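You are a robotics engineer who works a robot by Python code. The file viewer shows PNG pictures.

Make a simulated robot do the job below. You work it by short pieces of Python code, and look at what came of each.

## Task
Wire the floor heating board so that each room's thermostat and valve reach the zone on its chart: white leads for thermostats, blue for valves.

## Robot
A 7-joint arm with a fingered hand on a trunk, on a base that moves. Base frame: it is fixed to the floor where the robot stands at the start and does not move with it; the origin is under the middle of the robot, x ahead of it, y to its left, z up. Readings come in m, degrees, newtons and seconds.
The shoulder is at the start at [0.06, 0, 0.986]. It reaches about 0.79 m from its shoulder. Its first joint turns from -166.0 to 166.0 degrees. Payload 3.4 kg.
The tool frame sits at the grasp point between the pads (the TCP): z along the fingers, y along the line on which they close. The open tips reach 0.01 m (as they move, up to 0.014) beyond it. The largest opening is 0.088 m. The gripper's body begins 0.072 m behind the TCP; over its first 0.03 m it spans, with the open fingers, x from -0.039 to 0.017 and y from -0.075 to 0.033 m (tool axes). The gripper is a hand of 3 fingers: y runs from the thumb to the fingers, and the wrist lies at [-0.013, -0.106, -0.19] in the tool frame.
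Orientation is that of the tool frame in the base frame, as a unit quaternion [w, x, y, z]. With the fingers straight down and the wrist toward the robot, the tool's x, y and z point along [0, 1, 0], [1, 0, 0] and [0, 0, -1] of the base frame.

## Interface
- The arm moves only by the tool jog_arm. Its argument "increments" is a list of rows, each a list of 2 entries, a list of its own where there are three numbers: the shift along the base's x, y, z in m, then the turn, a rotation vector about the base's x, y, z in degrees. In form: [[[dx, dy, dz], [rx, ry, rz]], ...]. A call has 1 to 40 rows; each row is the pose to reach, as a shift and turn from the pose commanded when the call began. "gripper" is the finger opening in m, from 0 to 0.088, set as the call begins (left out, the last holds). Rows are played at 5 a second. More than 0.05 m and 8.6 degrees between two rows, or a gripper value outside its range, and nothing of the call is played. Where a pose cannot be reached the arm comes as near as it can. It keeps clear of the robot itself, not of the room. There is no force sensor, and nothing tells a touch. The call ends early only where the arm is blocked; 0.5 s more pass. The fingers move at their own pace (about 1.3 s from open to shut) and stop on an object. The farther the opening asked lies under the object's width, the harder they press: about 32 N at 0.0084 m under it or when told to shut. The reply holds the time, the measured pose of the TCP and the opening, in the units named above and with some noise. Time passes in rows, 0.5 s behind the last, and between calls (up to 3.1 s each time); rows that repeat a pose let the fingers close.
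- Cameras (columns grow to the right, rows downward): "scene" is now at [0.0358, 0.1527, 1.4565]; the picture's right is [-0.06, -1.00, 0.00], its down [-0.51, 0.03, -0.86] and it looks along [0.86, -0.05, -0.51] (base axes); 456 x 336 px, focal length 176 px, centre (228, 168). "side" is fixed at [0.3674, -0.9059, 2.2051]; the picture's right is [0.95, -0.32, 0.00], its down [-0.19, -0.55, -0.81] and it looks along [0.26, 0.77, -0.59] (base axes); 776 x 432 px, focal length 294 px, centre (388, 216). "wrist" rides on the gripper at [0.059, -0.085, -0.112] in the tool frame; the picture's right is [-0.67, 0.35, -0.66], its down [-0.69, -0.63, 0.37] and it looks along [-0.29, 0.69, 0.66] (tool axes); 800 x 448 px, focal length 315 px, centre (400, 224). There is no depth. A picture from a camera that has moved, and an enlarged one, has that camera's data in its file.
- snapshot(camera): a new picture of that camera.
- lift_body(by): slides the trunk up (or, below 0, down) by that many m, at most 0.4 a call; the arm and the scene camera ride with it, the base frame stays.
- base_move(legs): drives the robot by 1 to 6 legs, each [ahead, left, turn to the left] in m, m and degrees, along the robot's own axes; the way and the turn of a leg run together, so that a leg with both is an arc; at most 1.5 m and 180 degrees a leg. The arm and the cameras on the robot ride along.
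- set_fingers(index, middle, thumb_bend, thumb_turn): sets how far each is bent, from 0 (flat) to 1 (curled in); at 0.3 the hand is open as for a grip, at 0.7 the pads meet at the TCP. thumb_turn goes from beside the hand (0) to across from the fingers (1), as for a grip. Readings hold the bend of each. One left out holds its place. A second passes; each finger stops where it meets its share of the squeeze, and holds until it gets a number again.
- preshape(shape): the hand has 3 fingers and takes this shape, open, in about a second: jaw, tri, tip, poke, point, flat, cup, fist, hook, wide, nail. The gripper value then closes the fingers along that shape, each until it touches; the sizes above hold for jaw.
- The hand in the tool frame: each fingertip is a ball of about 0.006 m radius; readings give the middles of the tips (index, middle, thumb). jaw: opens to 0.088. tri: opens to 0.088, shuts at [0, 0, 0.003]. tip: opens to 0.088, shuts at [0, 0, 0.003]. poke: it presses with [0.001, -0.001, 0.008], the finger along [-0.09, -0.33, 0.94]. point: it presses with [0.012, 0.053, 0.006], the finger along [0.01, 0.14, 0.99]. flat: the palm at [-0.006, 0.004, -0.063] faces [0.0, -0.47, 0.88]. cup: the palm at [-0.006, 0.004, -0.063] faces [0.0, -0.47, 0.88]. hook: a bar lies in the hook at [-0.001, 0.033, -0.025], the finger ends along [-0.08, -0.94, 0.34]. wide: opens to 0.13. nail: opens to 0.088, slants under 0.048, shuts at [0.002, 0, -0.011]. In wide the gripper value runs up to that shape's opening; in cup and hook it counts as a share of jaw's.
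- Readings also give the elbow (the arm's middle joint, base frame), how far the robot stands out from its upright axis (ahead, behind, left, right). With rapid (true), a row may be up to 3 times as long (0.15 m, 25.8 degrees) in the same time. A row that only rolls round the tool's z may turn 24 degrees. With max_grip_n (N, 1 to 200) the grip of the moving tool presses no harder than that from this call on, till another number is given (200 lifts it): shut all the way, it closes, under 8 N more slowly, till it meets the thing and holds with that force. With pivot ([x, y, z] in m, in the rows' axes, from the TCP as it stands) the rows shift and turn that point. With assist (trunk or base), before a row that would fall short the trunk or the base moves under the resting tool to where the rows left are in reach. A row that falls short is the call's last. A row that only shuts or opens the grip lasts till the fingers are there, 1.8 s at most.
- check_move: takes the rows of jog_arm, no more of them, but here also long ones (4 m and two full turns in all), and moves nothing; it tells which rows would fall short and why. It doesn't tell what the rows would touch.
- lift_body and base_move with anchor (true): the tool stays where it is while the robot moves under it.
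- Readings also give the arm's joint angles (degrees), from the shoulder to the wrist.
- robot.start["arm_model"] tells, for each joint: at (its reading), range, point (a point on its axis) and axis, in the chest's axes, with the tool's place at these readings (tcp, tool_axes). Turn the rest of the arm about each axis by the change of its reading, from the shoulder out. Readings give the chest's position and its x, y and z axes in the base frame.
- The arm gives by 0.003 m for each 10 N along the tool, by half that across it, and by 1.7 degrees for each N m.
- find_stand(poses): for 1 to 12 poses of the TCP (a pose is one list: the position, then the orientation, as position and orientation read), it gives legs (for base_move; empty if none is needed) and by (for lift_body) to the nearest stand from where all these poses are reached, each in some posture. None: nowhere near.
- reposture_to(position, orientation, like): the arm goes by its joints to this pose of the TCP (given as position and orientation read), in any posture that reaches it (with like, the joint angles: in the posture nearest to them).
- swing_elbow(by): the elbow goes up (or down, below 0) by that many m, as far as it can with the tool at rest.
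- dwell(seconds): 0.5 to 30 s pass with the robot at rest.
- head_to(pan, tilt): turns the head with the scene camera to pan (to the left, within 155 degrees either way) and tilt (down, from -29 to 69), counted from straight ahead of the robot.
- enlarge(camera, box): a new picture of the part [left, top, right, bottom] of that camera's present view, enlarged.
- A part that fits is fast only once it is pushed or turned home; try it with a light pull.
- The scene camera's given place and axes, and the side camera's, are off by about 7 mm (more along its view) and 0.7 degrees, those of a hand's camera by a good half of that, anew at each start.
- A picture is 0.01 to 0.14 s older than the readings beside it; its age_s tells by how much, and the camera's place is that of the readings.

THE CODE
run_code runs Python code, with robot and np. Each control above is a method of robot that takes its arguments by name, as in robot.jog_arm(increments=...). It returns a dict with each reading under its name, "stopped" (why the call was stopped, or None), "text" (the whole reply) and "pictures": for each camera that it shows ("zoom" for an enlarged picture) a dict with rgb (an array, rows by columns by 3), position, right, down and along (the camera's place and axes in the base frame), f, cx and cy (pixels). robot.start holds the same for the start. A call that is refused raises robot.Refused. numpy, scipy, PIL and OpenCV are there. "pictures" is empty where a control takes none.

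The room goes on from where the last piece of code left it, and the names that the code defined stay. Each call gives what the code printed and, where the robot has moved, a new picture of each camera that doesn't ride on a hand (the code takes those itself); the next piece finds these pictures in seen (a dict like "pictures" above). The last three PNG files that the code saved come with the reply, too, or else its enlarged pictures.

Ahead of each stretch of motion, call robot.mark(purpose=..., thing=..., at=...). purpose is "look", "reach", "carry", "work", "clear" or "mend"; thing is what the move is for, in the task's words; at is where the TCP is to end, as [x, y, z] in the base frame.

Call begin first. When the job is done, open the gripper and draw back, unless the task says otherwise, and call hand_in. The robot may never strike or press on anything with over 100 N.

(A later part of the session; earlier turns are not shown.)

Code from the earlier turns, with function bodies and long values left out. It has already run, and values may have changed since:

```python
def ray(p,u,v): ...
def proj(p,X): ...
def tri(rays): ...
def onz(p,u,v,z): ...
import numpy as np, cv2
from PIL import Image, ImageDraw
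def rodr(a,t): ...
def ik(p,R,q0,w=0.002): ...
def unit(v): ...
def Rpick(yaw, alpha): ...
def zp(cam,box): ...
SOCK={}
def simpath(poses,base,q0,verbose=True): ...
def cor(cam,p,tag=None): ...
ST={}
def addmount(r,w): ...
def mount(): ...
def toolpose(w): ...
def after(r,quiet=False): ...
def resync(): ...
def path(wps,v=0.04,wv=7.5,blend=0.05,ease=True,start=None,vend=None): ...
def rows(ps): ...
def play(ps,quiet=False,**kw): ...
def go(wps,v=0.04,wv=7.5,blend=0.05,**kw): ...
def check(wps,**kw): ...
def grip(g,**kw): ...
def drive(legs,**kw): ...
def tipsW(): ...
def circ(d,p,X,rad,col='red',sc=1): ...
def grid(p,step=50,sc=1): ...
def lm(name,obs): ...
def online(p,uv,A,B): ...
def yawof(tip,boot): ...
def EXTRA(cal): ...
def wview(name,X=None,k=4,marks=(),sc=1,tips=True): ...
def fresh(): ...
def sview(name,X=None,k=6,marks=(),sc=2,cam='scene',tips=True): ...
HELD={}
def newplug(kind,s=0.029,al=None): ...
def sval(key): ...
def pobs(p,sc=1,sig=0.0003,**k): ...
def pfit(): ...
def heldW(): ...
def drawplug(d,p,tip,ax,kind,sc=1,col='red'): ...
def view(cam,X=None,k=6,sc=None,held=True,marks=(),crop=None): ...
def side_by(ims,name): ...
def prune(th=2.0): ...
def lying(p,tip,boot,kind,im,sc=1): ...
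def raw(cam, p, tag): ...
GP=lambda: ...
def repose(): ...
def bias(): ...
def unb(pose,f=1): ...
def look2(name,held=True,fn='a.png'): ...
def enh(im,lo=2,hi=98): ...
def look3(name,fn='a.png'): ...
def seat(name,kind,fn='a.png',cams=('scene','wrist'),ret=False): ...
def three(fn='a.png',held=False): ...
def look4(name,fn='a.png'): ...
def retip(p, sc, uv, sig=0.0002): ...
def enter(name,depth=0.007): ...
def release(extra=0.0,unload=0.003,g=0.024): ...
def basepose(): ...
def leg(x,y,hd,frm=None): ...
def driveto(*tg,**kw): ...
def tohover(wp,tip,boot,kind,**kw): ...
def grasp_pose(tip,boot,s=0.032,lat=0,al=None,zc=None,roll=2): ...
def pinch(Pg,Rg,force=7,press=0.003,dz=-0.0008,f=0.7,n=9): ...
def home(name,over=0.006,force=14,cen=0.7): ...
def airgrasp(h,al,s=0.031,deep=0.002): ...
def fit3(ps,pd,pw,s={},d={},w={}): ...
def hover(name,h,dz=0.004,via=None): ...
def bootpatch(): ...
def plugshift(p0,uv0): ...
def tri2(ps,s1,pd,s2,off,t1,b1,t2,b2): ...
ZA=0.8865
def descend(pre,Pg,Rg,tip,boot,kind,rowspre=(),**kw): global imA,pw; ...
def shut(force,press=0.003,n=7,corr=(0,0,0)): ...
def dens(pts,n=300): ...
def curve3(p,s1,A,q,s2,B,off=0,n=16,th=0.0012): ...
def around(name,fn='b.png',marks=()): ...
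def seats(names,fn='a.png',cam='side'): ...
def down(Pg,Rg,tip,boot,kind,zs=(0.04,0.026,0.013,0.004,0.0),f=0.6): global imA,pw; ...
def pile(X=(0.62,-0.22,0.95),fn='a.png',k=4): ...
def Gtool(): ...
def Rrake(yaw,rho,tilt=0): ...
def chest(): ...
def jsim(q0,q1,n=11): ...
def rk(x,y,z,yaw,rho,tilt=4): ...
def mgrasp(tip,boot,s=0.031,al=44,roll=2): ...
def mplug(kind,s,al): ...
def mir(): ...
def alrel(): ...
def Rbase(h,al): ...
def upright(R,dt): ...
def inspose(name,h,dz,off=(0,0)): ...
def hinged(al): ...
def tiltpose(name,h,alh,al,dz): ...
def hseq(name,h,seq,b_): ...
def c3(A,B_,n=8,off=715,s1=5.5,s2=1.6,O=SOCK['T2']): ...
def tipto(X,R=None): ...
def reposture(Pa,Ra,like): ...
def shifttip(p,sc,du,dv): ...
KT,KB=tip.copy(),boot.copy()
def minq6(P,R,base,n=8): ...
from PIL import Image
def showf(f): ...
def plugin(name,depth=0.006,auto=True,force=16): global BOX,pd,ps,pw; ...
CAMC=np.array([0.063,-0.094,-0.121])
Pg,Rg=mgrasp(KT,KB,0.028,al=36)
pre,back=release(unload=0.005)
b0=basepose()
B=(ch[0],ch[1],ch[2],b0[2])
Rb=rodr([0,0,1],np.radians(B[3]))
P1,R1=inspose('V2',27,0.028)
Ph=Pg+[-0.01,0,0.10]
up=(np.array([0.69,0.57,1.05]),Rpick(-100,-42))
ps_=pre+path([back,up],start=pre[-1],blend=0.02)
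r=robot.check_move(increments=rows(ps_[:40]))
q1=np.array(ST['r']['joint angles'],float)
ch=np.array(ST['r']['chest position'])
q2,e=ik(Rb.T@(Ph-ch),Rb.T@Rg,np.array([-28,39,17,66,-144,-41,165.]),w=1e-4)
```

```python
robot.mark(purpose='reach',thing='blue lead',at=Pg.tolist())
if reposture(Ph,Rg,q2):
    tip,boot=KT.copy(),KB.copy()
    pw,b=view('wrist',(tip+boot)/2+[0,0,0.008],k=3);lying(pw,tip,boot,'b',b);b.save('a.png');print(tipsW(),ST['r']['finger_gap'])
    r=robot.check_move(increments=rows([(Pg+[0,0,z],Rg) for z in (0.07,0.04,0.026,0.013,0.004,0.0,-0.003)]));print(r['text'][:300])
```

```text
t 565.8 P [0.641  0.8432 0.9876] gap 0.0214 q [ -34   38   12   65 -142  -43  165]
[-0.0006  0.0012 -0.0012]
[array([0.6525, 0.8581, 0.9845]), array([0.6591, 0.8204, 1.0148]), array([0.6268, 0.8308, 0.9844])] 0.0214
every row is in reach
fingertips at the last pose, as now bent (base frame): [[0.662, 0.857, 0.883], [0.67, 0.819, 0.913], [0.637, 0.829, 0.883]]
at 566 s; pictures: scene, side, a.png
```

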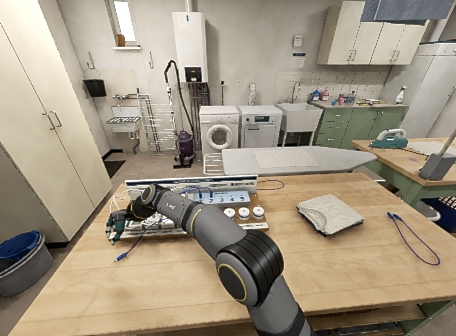

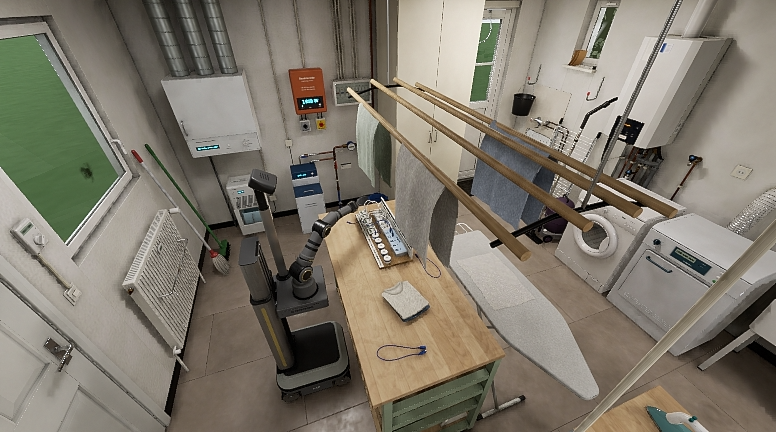

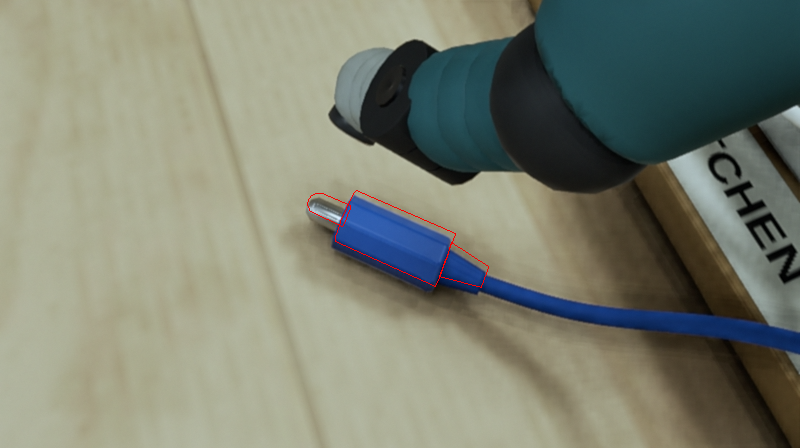

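```python
t2=onz(pw,311,206,ZA);b2=onz(pw,483,283,ZA);print(t2,b2)
sh=0.5*((t2+b2)/2-(tip+boot)/2);sh[2]=0;tip=tip+sh;boot=boot+sh
Pg,Rg=mgrasp(tip,boot,0.028,al=36)
e=down(Pg,Rg,tip,boot,'b',zs=(0.075,0.045,0.026,0.013,0.004,0.0))
```

```text
[0.6292 0.8602 0.8865] [0.6616 0.8291 0.8865]
t 567.5 P [0.6521 0.8401 0.8907] gap 0.0219 q [ -34   47   11   70 -129  -35  148] | off mm [ 0.4 -0.4  3.1] deg [ 0.  -0.  -0.1]
[0.6636 0.855  0.8877] [0.6375 0.8301 0.8895] err [ 0.8 -1.1  1.9]
at 568 s; pictures: scene, side, a.png
```

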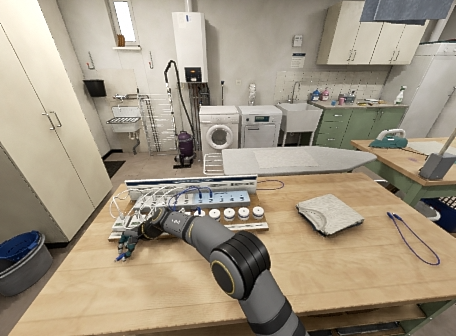

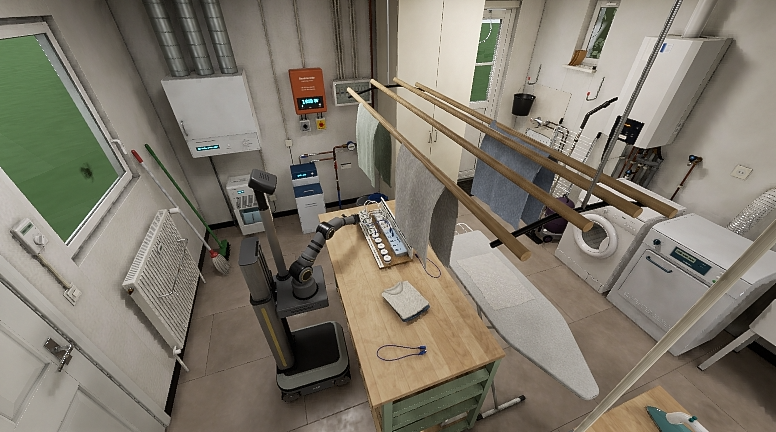

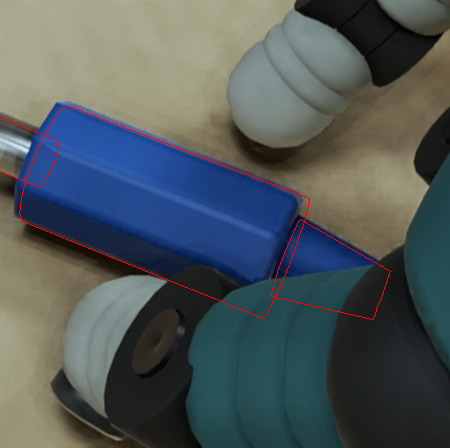

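```python
ok=shut(9,corr=(-0.0012,0.0011,0))
if ok:
    mplug('b',0.027,32)
    P1,R1=inspose('V2',27,0.028)
    c0,R0=ST['cP'].copy(),ST['cR'].copy()
    wp=[(c0+[0,0,0.05],R0),(np.array([0.70,0.70,1.09]),Rpick(-15,15)),(P1+[-0.015,0.01,0.06],R1),(P1,R1)]
    ps_=path(wp,v=0.035,wv=6.5,blend=0.04);r=robot.check_move(increments=rows(ps_[:40]));print(len(ps_),r['text'][:200])
    if 'every row' in r['text']:
        robot.mark(purpose='carry',thing='blue lead',at=P1.tolist());play(ps_)
        ft=np.array(ST['r']['fingertips']);print('gap',np.linalg.norm(ft[0]-ft[2]))
        pile((0.78,0.6,0.95),'b.png',4);ps,pd,pw=three('c.png',held=True)
```

```text
t 569.5 P [0.6513 0.8414 0.8886] gap 0.0059 q [ -34   47   11   70 -129  -35  147] | off mm [ 0.8 -0.3  4.1] deg [ 0.2 -0.  -0.1]
[[0.0008, 0.0069, 0.003], [-0.0073, -0.0032, -0.0467], [0.0032, -0.0138, 0.0032]] [0.6544 0.8481 0.887 ] [0.6386 0.8345 0.8874] gap 0.0208
22 every row is in reach
fingertips at the last pose, as now bent (base frame): [[0.774, 0.535, 0.993], [0.744, 0.509, 1.026], [0.782, 0.516, 0.991]]
t 574.7 P [0.774  0.5284 0.9955] gap 0.0081 q [-19  20 -20  98 -99 -65   1] | off mm [-0.8  0.8  0.1] deg [-0.1 -0.1 -0.2]
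gap 0.021513484143671383
at 575 s; pictures: scene, side, a.png, b.png, c.png
```

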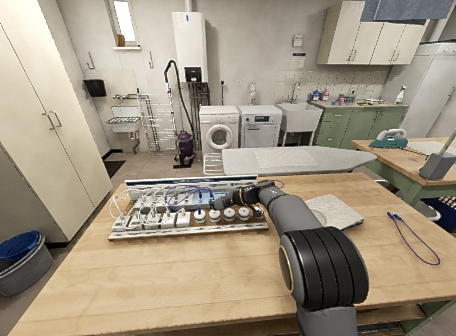

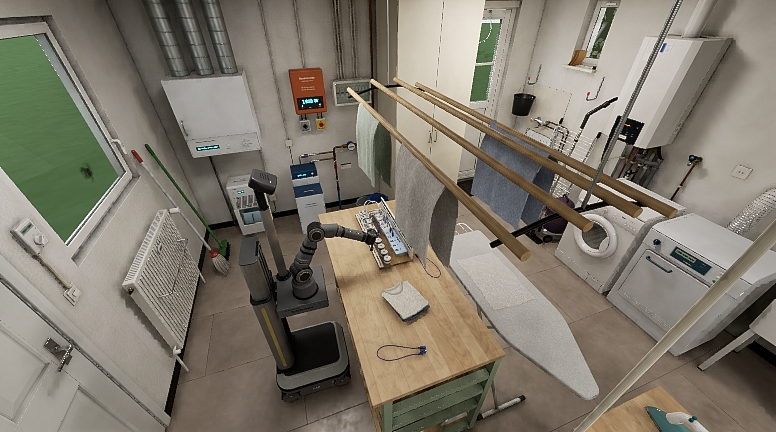

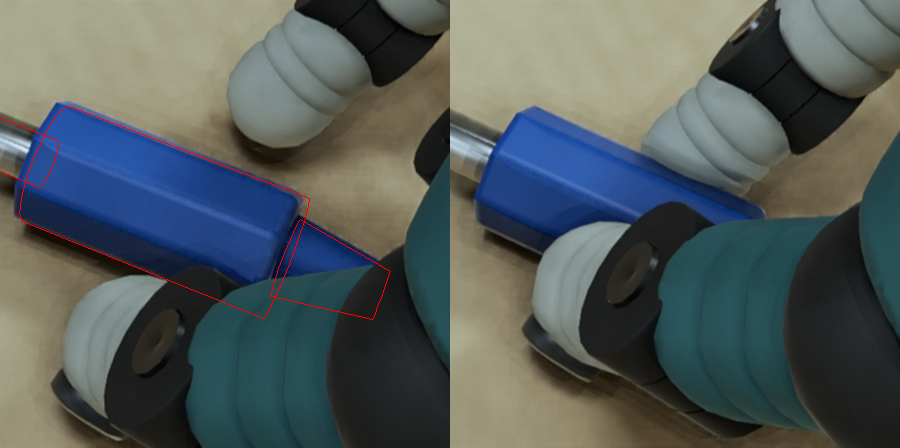

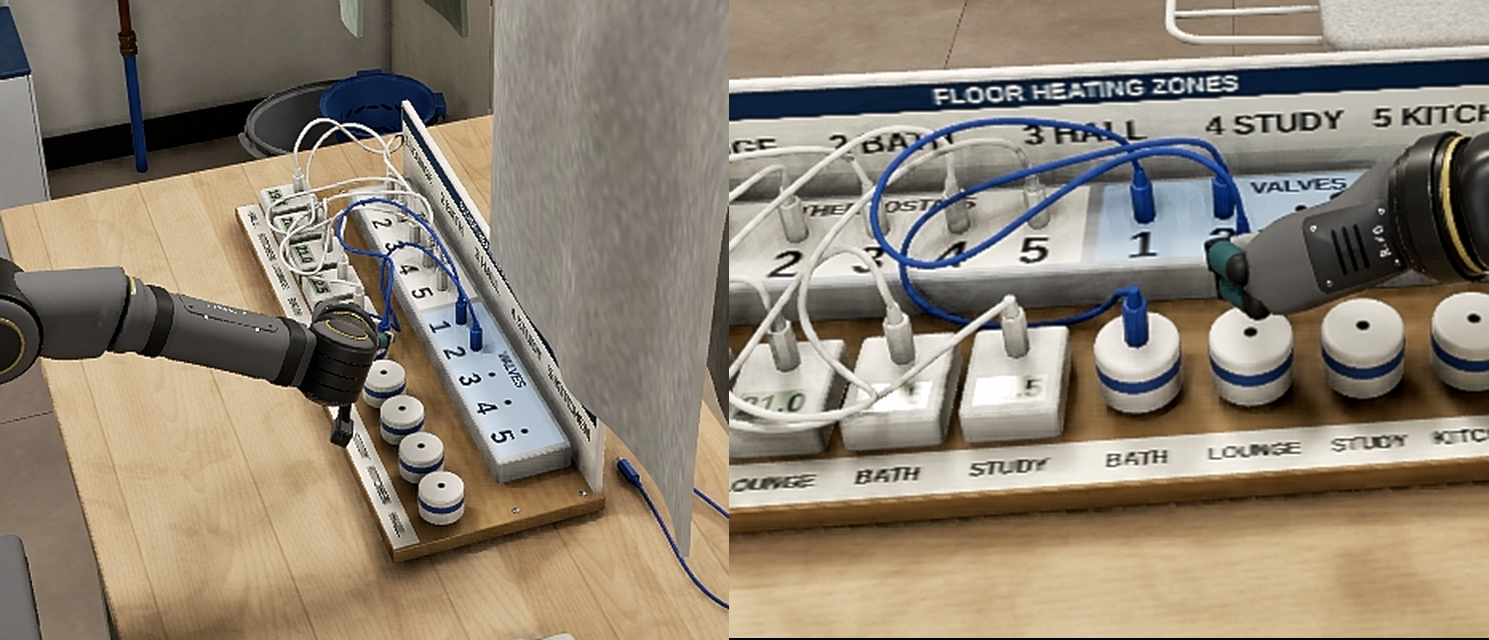

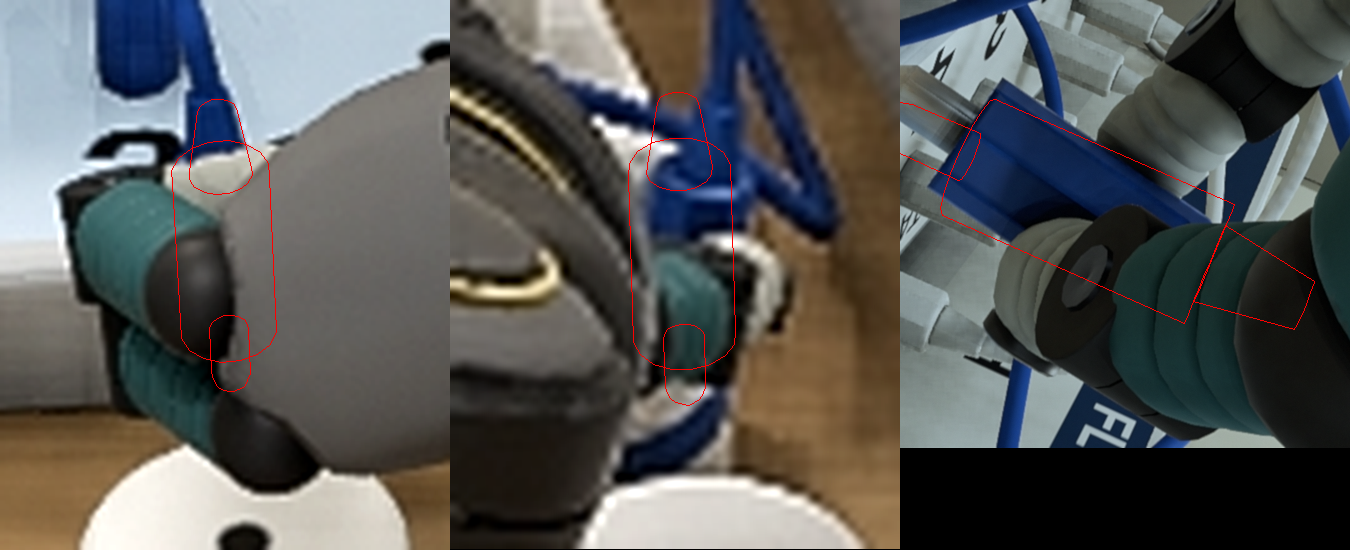

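```python
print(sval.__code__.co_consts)
ps,pd,pw=three('c.png')
pw2,b=view('wrist',heldW()[0]+[0,0,0.0],k=3.5,held=True,marks=[SOCK['V2']]);b.resize((1600,896),Image.LANCZOS).save('a.png')
```

```text
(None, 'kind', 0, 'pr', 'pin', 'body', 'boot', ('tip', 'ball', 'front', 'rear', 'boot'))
at 575 s; pictures: c.png, a.png
```

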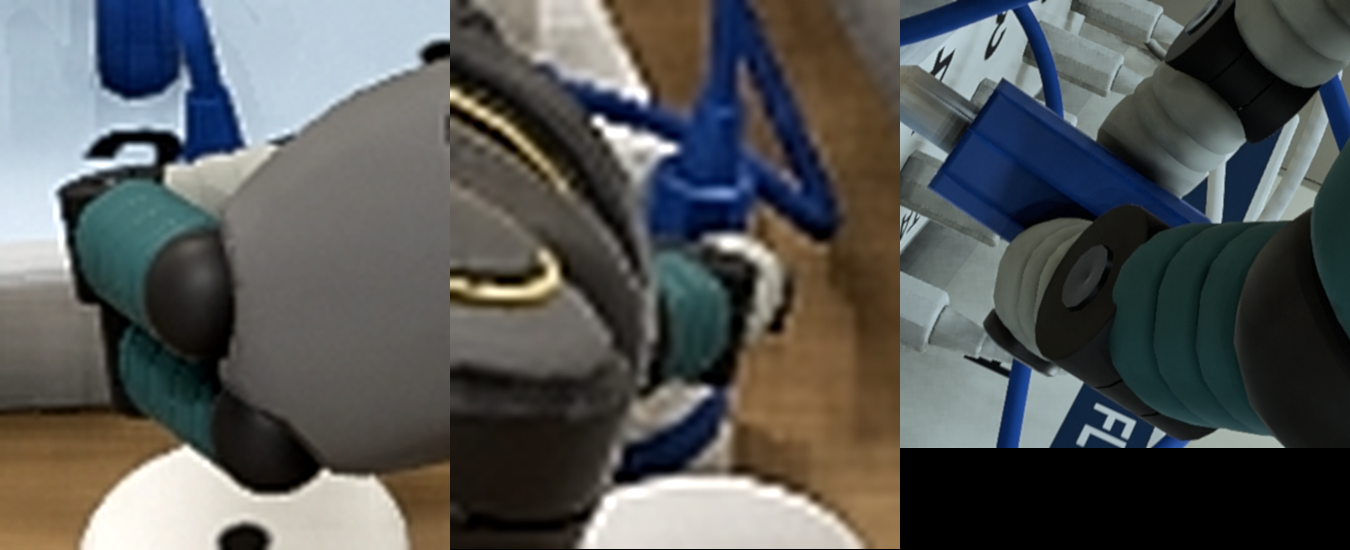

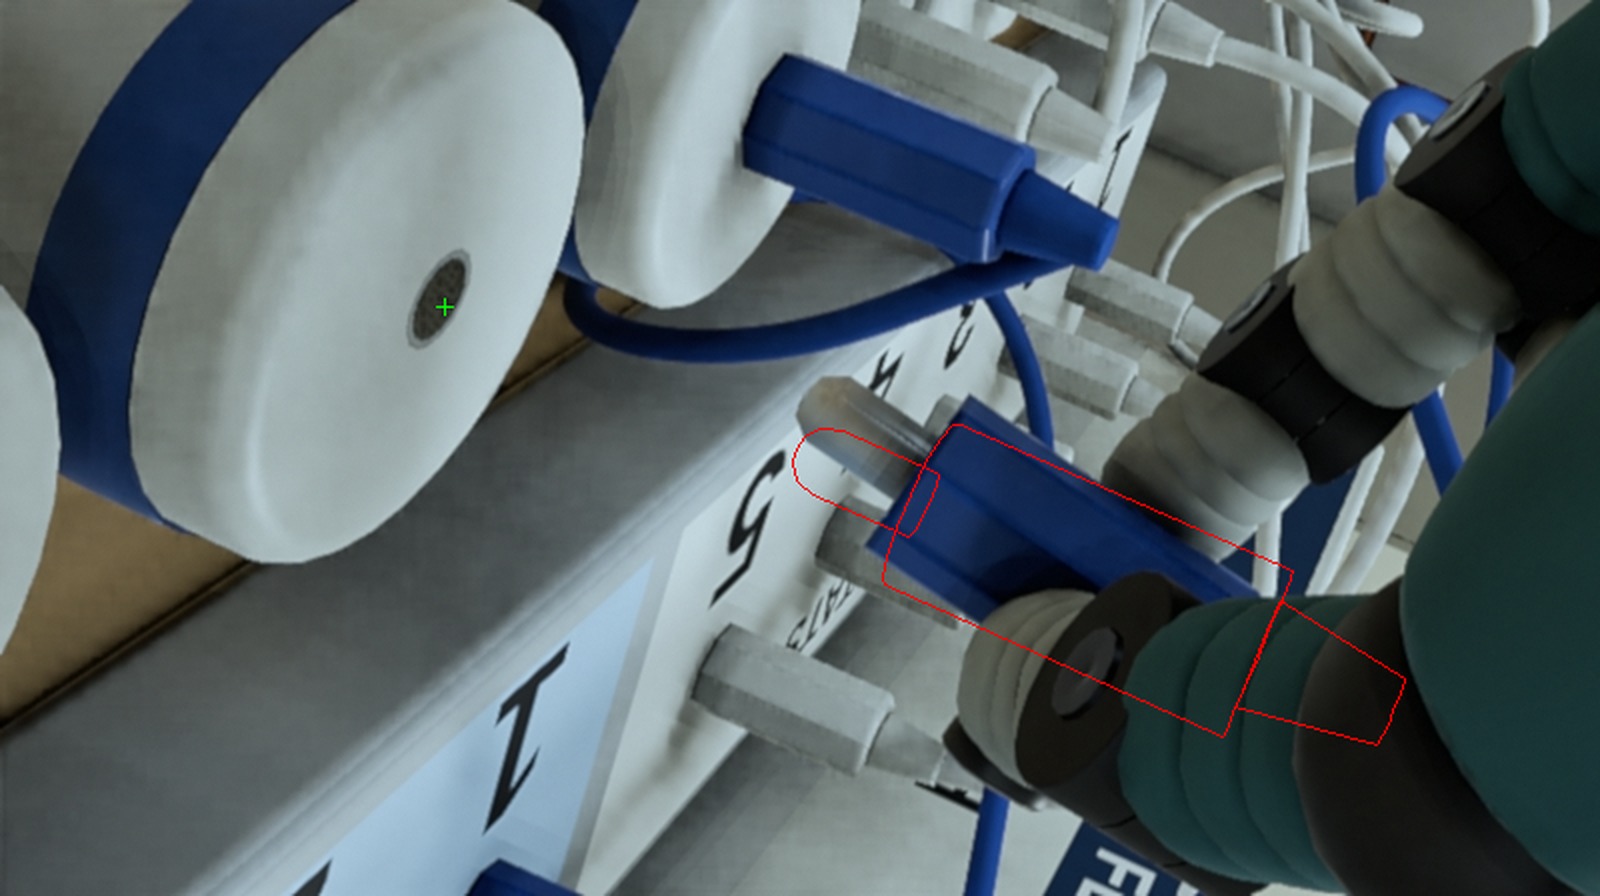

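```python
pobs(pw2,2,sig=0.0002,ball=(836,414),front=(918,473))
fit3(ps,pd,pw,dict(boot=(206,103)),dict(boot=(272,112),rear=(252,182)),{})
print(alrel())
ps,pd,pw=three('c.png',held=True)
for h in (27,):
    P1,R1=inspose('V2',h,0.005);check([(P1,R1),(P1-[0,0,0.022],R1)])
    Pe=P1-[0,0,0.02]
    print('cam',Pe+R1@CAMC,'wrist',Pe+R1@[-0.013,-0.106,-0.19],'body',[np.round(Pe+R1@np.array([0.017,y,-0.072]),3) for y in (-0.075,0.033)],'knuckle',Pe+R1@[0.02,0.055,-0.05])
```

```text
tip(tool) mm [25.5  2.  16.1] sd [0.5 1.1 1.4] side 5.5 pitch -9.1 deg s 27.0 res [-1.7 -0.3 -0.1 -0.9  1.8 -1.6 -1.6 -1.6  0.1 -2.6  1.3  1.5 -0.   1.2 -0.8]
(array([0.7733, 0.5302, 0.9654]), array([-0.1804,  0.0122, -0.9835]))
23.008479155580407
every row is in reach
fingertips at the last pose, as now bent (base frame): [[0.772, 0.536, 0.948], [0.737, 0.507, 0.976], [0.779, 0.516, 0.949]]
cam [0.6945 0.3803 0.9516] wrist [0.6656 0.3625 1.0492] body [array([0.741, 0.428, 0.973]), array([0.692, 0.524, 0.963])] knuckle [0.6998 0.5508 0.9493]
at 575 s; pictures: scene, side, c.png
```

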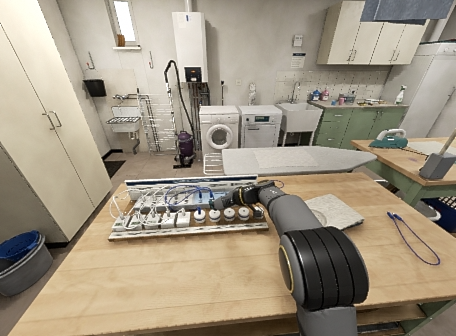

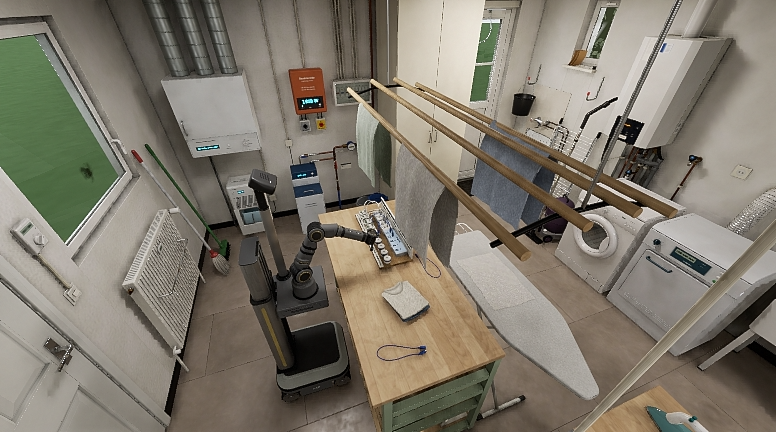

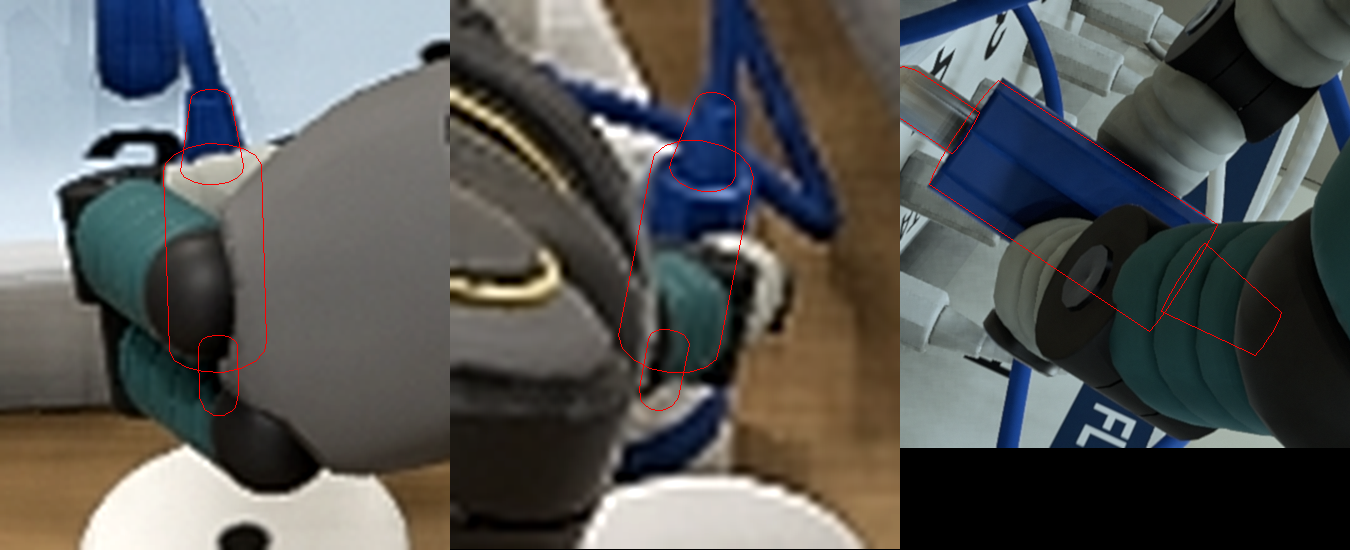

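```python
robot.mark(purpose='carry',thing='blue lead',at=P1.tolist())
hover('V2',27,dz=0.005)
ps,pd,pw=look4('V2')
pw2,b=view('wrist',heldW()[0]+[0,0,0.006],k=5,held=True,marks=[SOCK['V2']]);b.resize((1600,896),Image.LANCZOS).save('b.png')
```

```text
t 576.5 P [0.7728 0.5264 0.9711] gap 0.0057 q [-18  20 -18 106 -90 -61 -19] | off mm [-0.5  0.7 -1.3] deg [-0.1 -0.1 -0.1]
[[0.0008, 0.0078, 0.0039], [-0.0073, -0.0032, -0.0467], [0.0022, -0.0121, 0.0034]]
tip-hole mm [ 0.1 -0.   2.7] axis [ 0.0012 -0.0018 -1.    ]
at 577 s; pictures: scene, side, a.png, b.png
```

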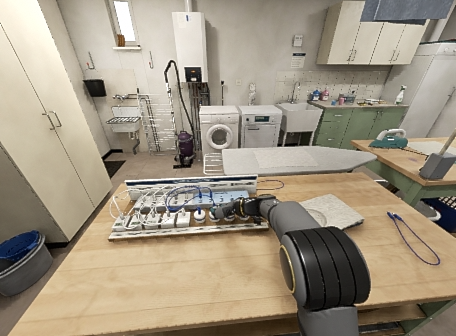

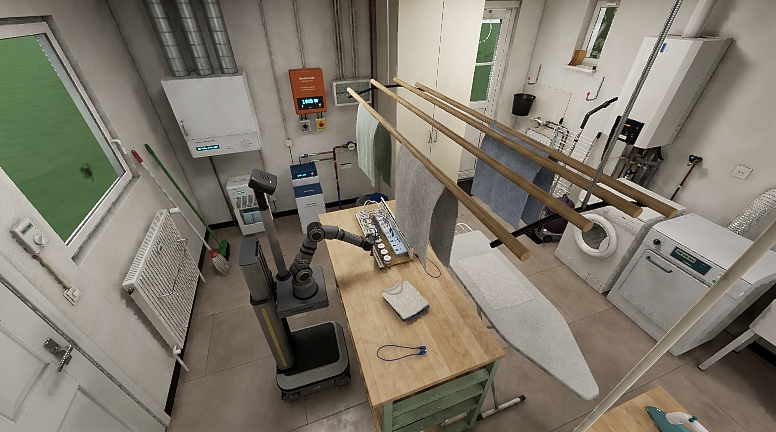

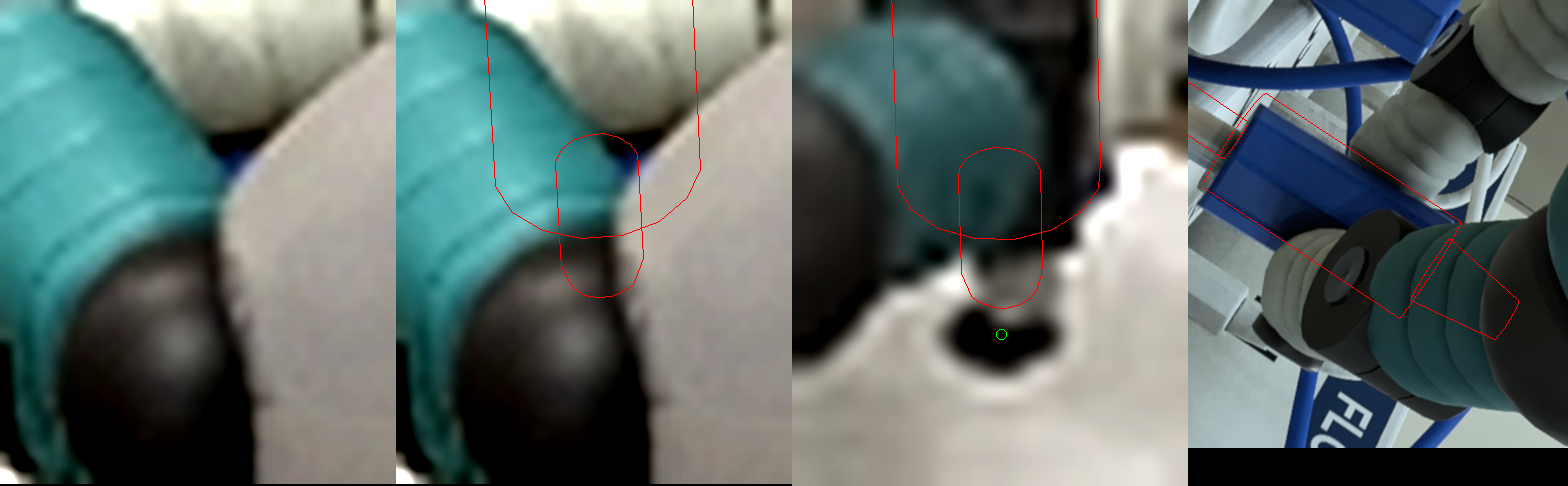

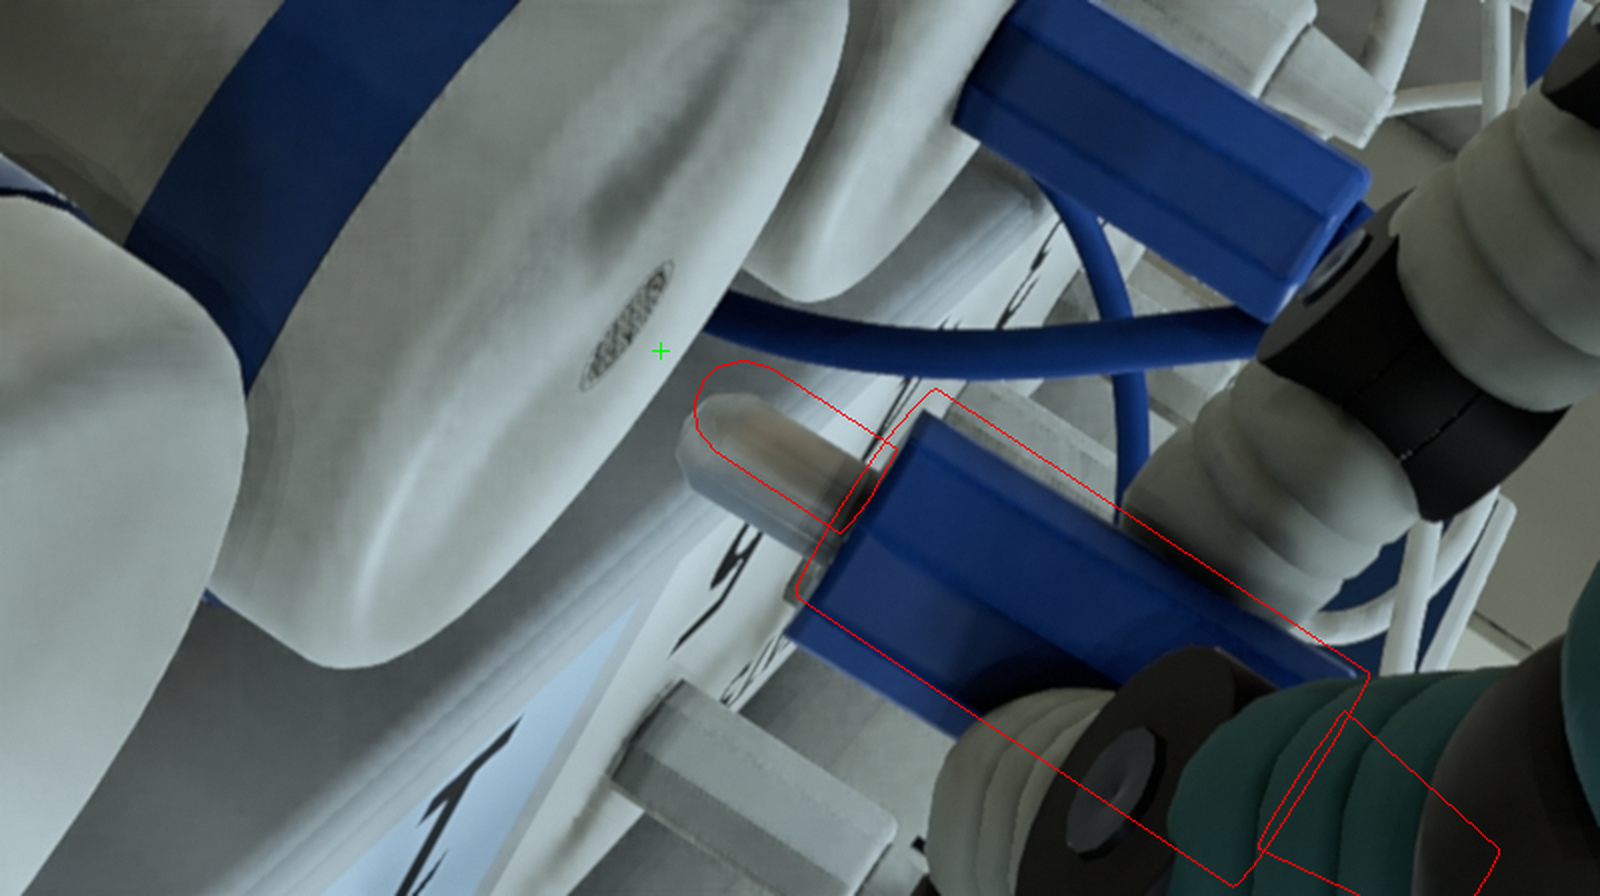

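```python
X=SOCK['V2']+[0,0,0.003]
L=[view('side',X,crop=(22,20),sc=36,held=False) for i in range(5)]
pd=L[0][0];A=np.mean([np.array(l[1],float) for l in L],0).astype(np.uint8);c=enh(Image.fromarray(A),1,99.5)
d=ImageDraw.Draw(c);drawplug(d,pd,*heldW(),'b',36);circ(d,pd,SOCK['V2'],0.0035,'lime',36)
c2=enh(Image.fromarray(A),1,99.5);side_by([c2,c],'a.png')
```

```text
at 577 s; pictures: a.png
```

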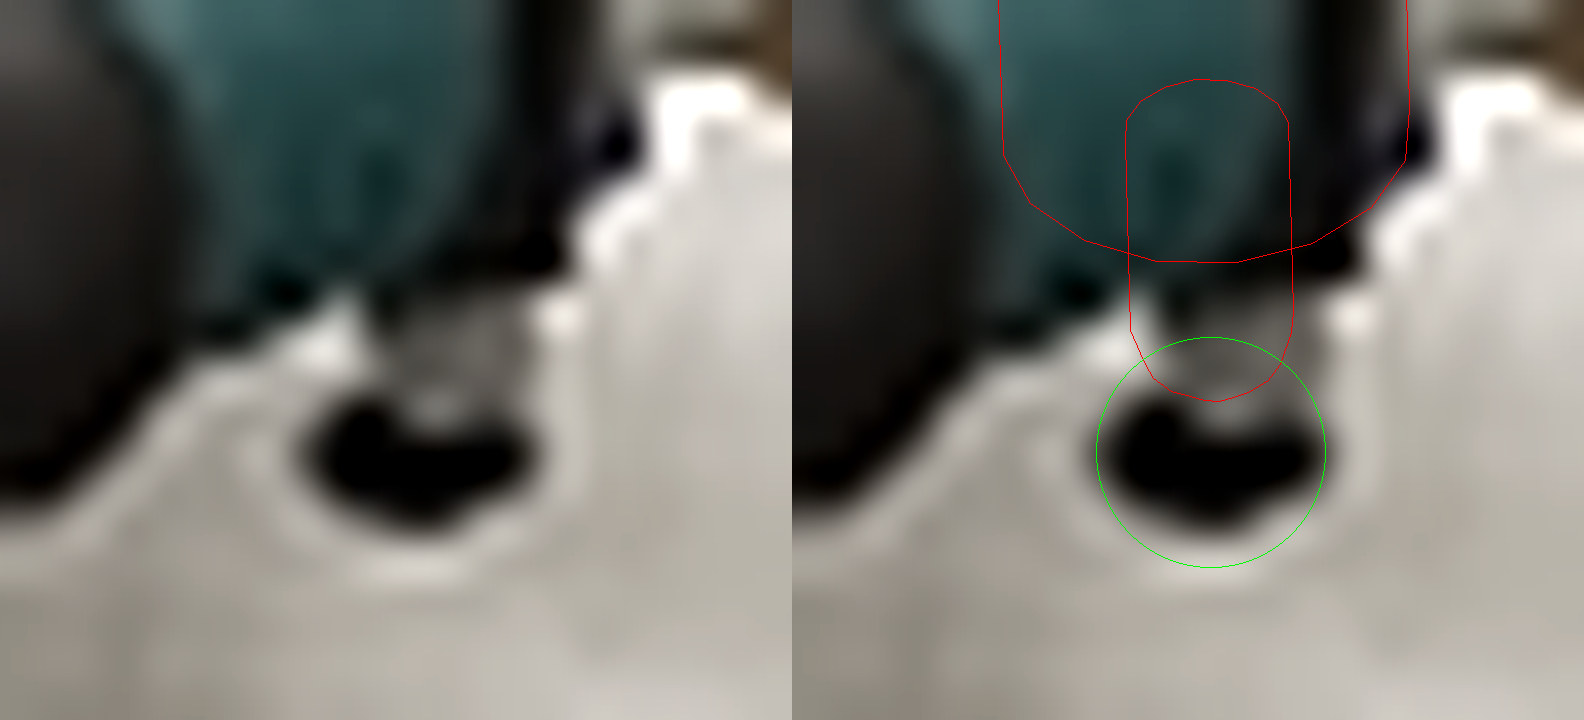

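```python
def relray(p,sc,pin,hole,name):
    o,r1=ray(p,pin[0]/sc,pin[1]/sc);_,r0=ray(p,hole[0]/sc,hole[1]/sc)
    S=SOCK[name];o2=S-r0*((S-o)@r0);return (o2,r1)
Xb,err=tri([relray(pd,36,(450,350),(420,455),'V2'),relray(pw2,2,(735,445),(627,326),'V2')])
print(np.round((Xb-[0,0,0.0025]-SOCK['V2'])*1e3,1),np.round(np.array(err)*1e3,2))
print(tipsW(),(tipsW()[0]+tipsW()[2])/2-SOCK['V2'])
for p,sc,a,b_ in ((pd,36,(450,350),(420,455)),(pw2,2,(735,445),(627,326))):
    o,r_=relray(p,sc,a,b_,'V2')
    print([np.round((o+r_*((SOCK['V2'][1]+y-o[1])/r_[1])-[0,0,0.0025]-SOCK['V2'])*1e3,1).tolist() for y in (-0.004,-0.002,0)])
```

```text
[-0.6 -5.2  6.1] [0.13 0.13]
[array([0.7723, 0.5346, 0.9681]), array([0.7374, 0.5076, 0.9962]), array([0.7804, 0.5164, 0.9689])] [-0.001  -0.0023  0.0299]
[[-0.1, -4.0, 4.9], [0.5, -2.0, 3.2], [1.0, 0.0, 1.4]]
[[-0.0, -4.0, 6.0], [1.1, -2.0, 5.6], [2.2, 0.0, 5.3]]
at 577 s; pictures: none, as the robot has not moved
```

```python
ps,pd3,pw=three('c.png',held=True)
X=SOCK['V2']+[0,0.03,0.03]
p,a=view('scene',X,crop=(160,110),sc=6,held=True,marks=[SOCK['V1'],SOCK['V3']]);drawplug(ImageDraw.Draw(a),p,SOCK['V1']-[0,0,0.01],np.array([0,0,-1.]),'b',6,'lime');a.save('a.png')
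```

```text
at 577 s; pictures: c.png, a.png
```

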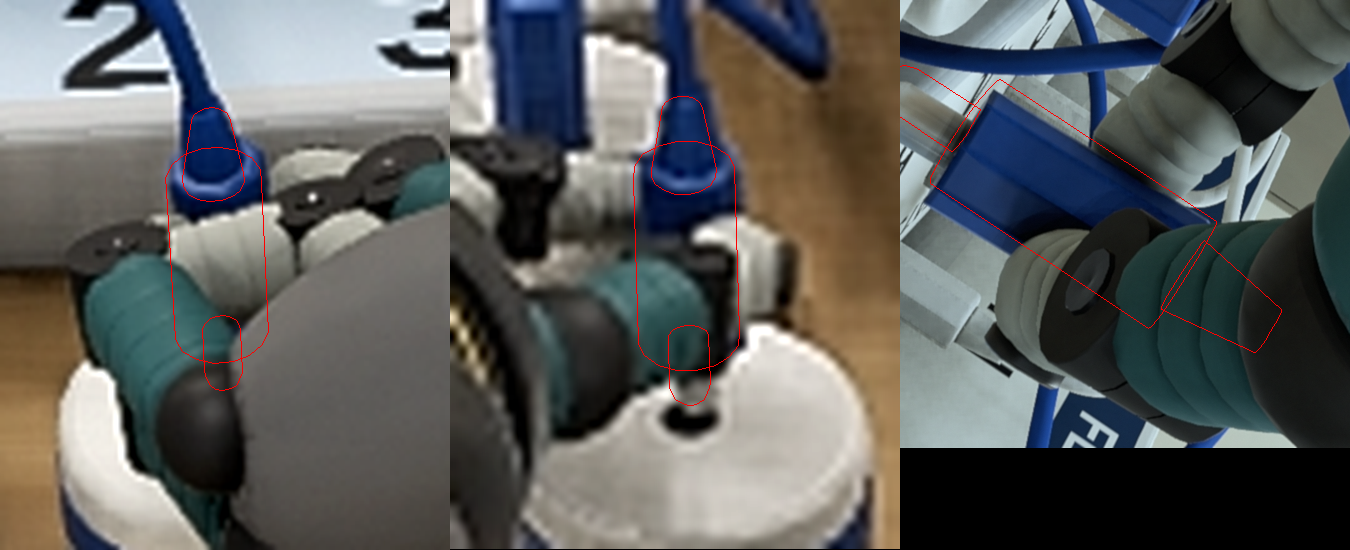

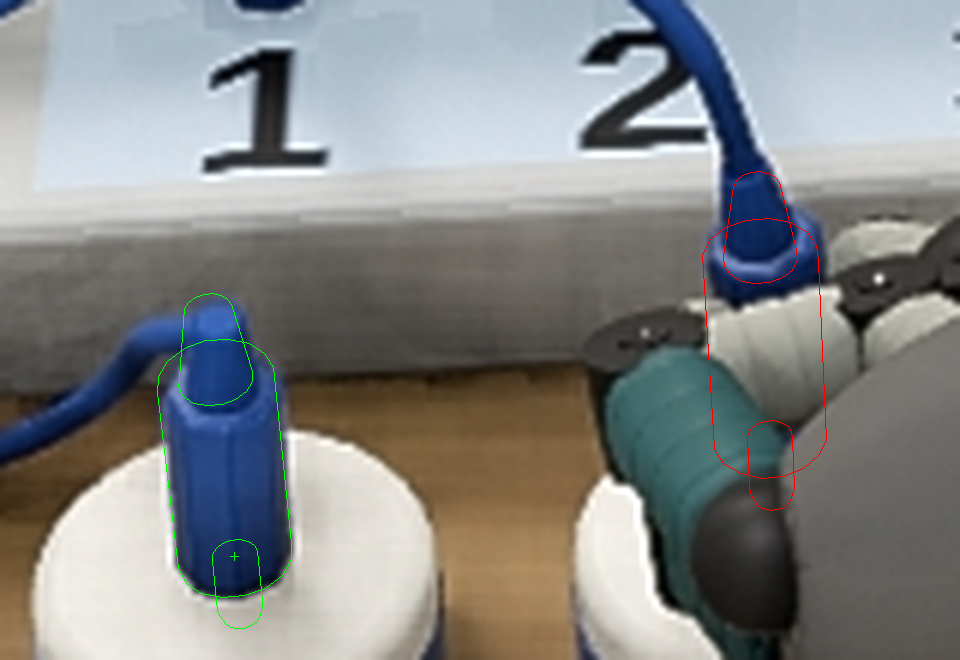

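```python
Bw,e=tri([ray(p,746/6,164/6),ray(pd3,(678-450)/9,100/9)]);Tw=SOCK['V2']+[-0.0004,-0.0046,0.0057]
print(np.round((Bw-SOCK['V2'])*1e3,1),e,np.linalg.norm(Bw-Tw),unit(Tw-Bw))
HELD['tip']=ST['R'].T@(Tw-ST['P']);HELD['d']=ST['R'].T@unit(Tw-Bw);HELD['obs']=[];print(alrel(),HELD['d'])
P1,R1=inspose('V2',27,0.003);check([(P1,R1),(P1-[0,0,0.022],R1)])
hover('V2',27,dz=0.004)
def lookm(name):
    global pd,pw2,ps
    X=SOCK[name]+[0,0,0.003]
    L=[view('side',X,crop=(20,20),sc=30,held=False) for i in range(3)]
    pd=L[0][0];c=enh(Image.fromarray(np.mean([np.array(l[1],float) for l in L],0).astype(np.uint8)),1,99.5)
    d=ImageDraw.Draw(c);drawplug(d,pd,*heldW(),'b',30)
    pw2,b=view('wrist',heldW()[0]+[0,0,0.006],k=5,held=True,crop=(560,400),sc=1.5,marks=[SOCK[name]])
    side_by([c,b],'a.png');print('tip-hole',np.round((heldW()[0]-SOCK[name])*1e3,1))
lookm('V2');ps,pd3,pw=three('c.png',held=True)
```

```text
[ 0.2  0.7 50.8] [np.float64(0.0009482593589228509), np.float64(0.0009482593589227657)] 0.045383135246339815 [-0.0142 -0.1171 -0.993 ]
19.23462327607893 [ 0.9442 -0.002   0.3294]
every row is in reach
fingertips at the last pose, as now bent (base frame): [[0.772, 0.537, 0.944], [0.737, 0.506, 0.969], [0.78, 0.518, 0.944]]
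t 577.3 P [0.7721 0.528  0.9686] gap 0.0056 q [-15  22 -17 108 -83 -66 -24] | off mm [-1.1  0.7  0.1] deg [-0.1 -0.1 -0.2]
[[0.0008, 0.0078, 0.0039], [-0.0073, -0.0032, -0.0467], [0.0022, -0.0121, 0.0034]]
tip-hole [-0.7  0.1  3.1]
at 577 s; pictures: scene, side, a.png, c.png
```

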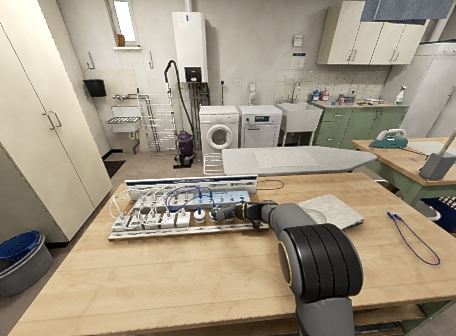

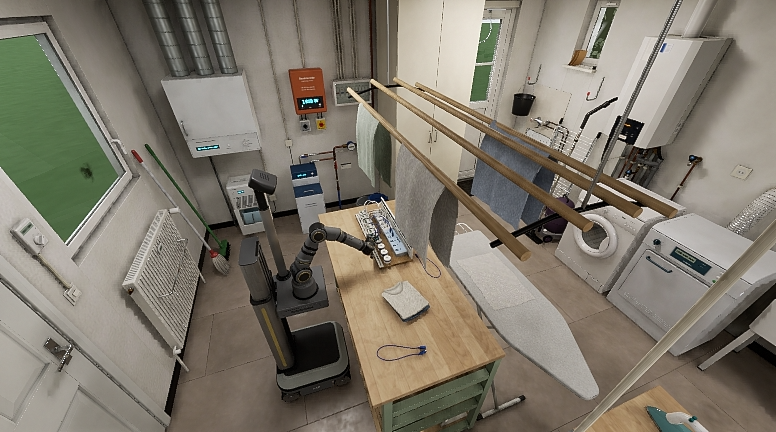

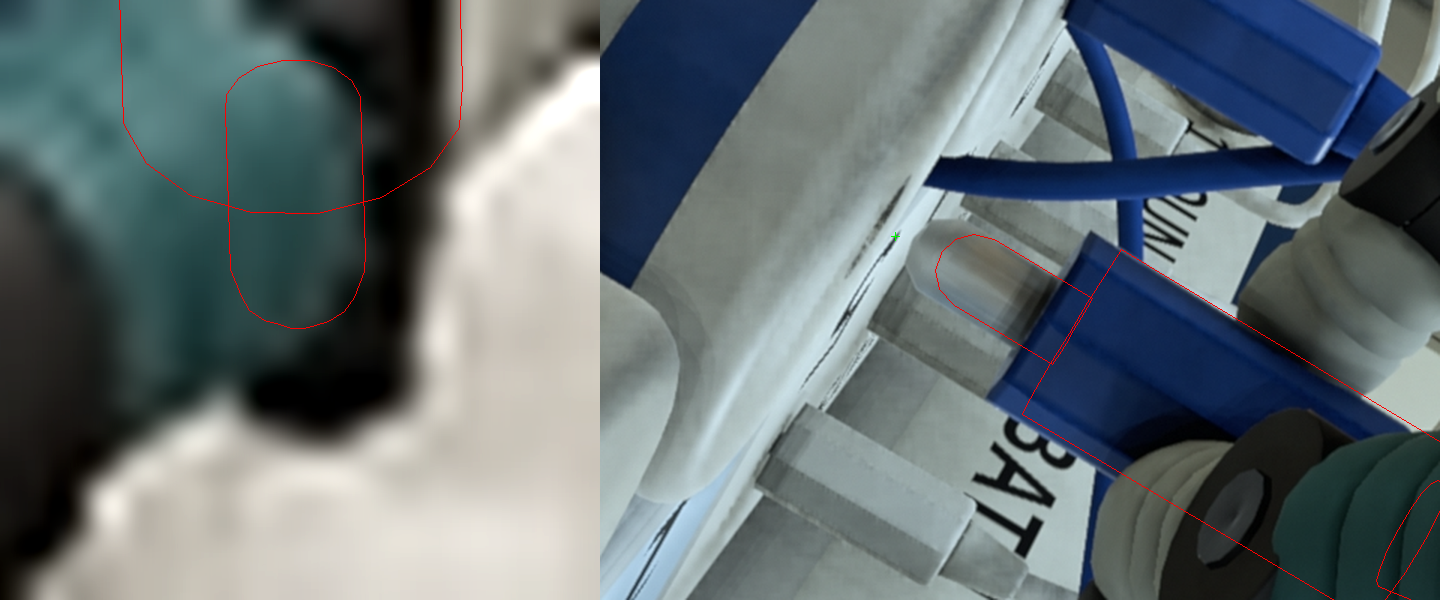

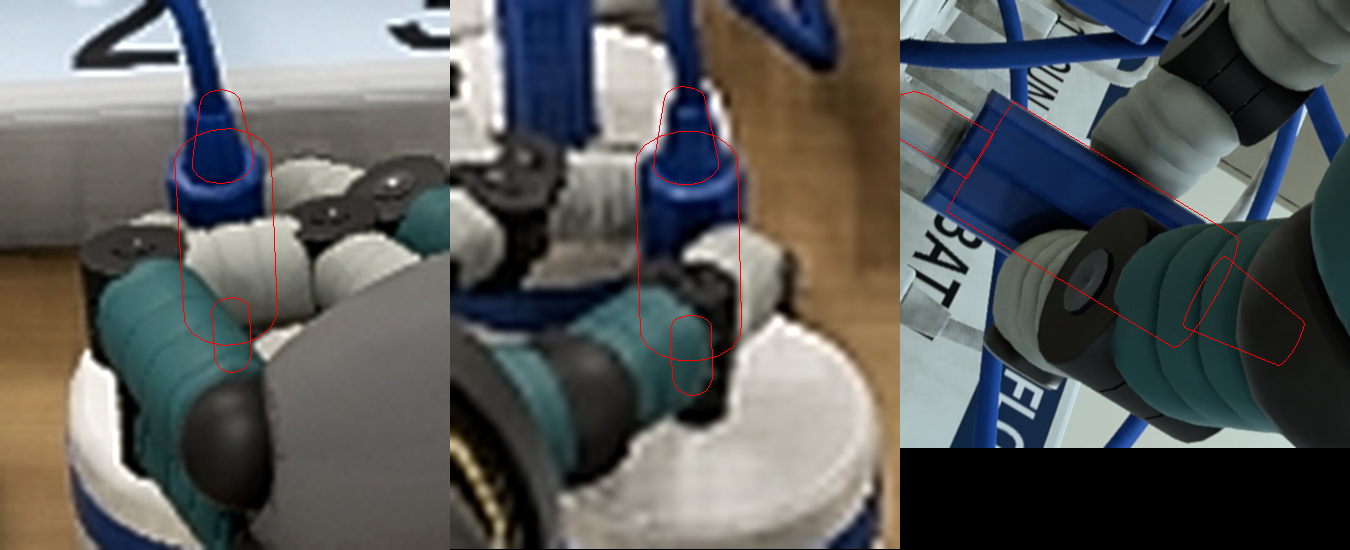

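```python
HELD['tip']=HELD['tip']+ST['R'].T@np.array([0.0,0.0004,0])
t,d=heldW();Xr=t-d*0.009;u,v=proj(cor('wrist',ST['w']),Xr);BOX=[u-80,v-45,u+80,v+45]
p0=zp('wrist',BOX);uv0=proj(cor('wrist',p0),t-d*0.014)
enter('V2',0.005);print(plugshift(p0,uv0))
lookm('V2');ps,pd3,pw=three('c.png',held=True)
```

```text
shift [ 0.7 -0.5 -3.1]
t 579.2 P [0.7732 0.5264 0.96  ] gap 0.0067 q [-15  24 -16 108 -82 -67 -26] | off mm [-0.8 -0.4  0.7] deg [ 0.1 -0.2 -0.1]
[[0.001, 0.008, 0.0025], [-0.0075, -0.0027, -0.0479], [0.0015, -0.0108, 0.0034]] [ 0.4 -1.  -5.4]
(array([1.4802, 0.5551]), 0.6779460906982422)
tip-hole [ 0.4 -1.  -5.4]
at 579 s; pictures: scene, side, a.png, c.png
```

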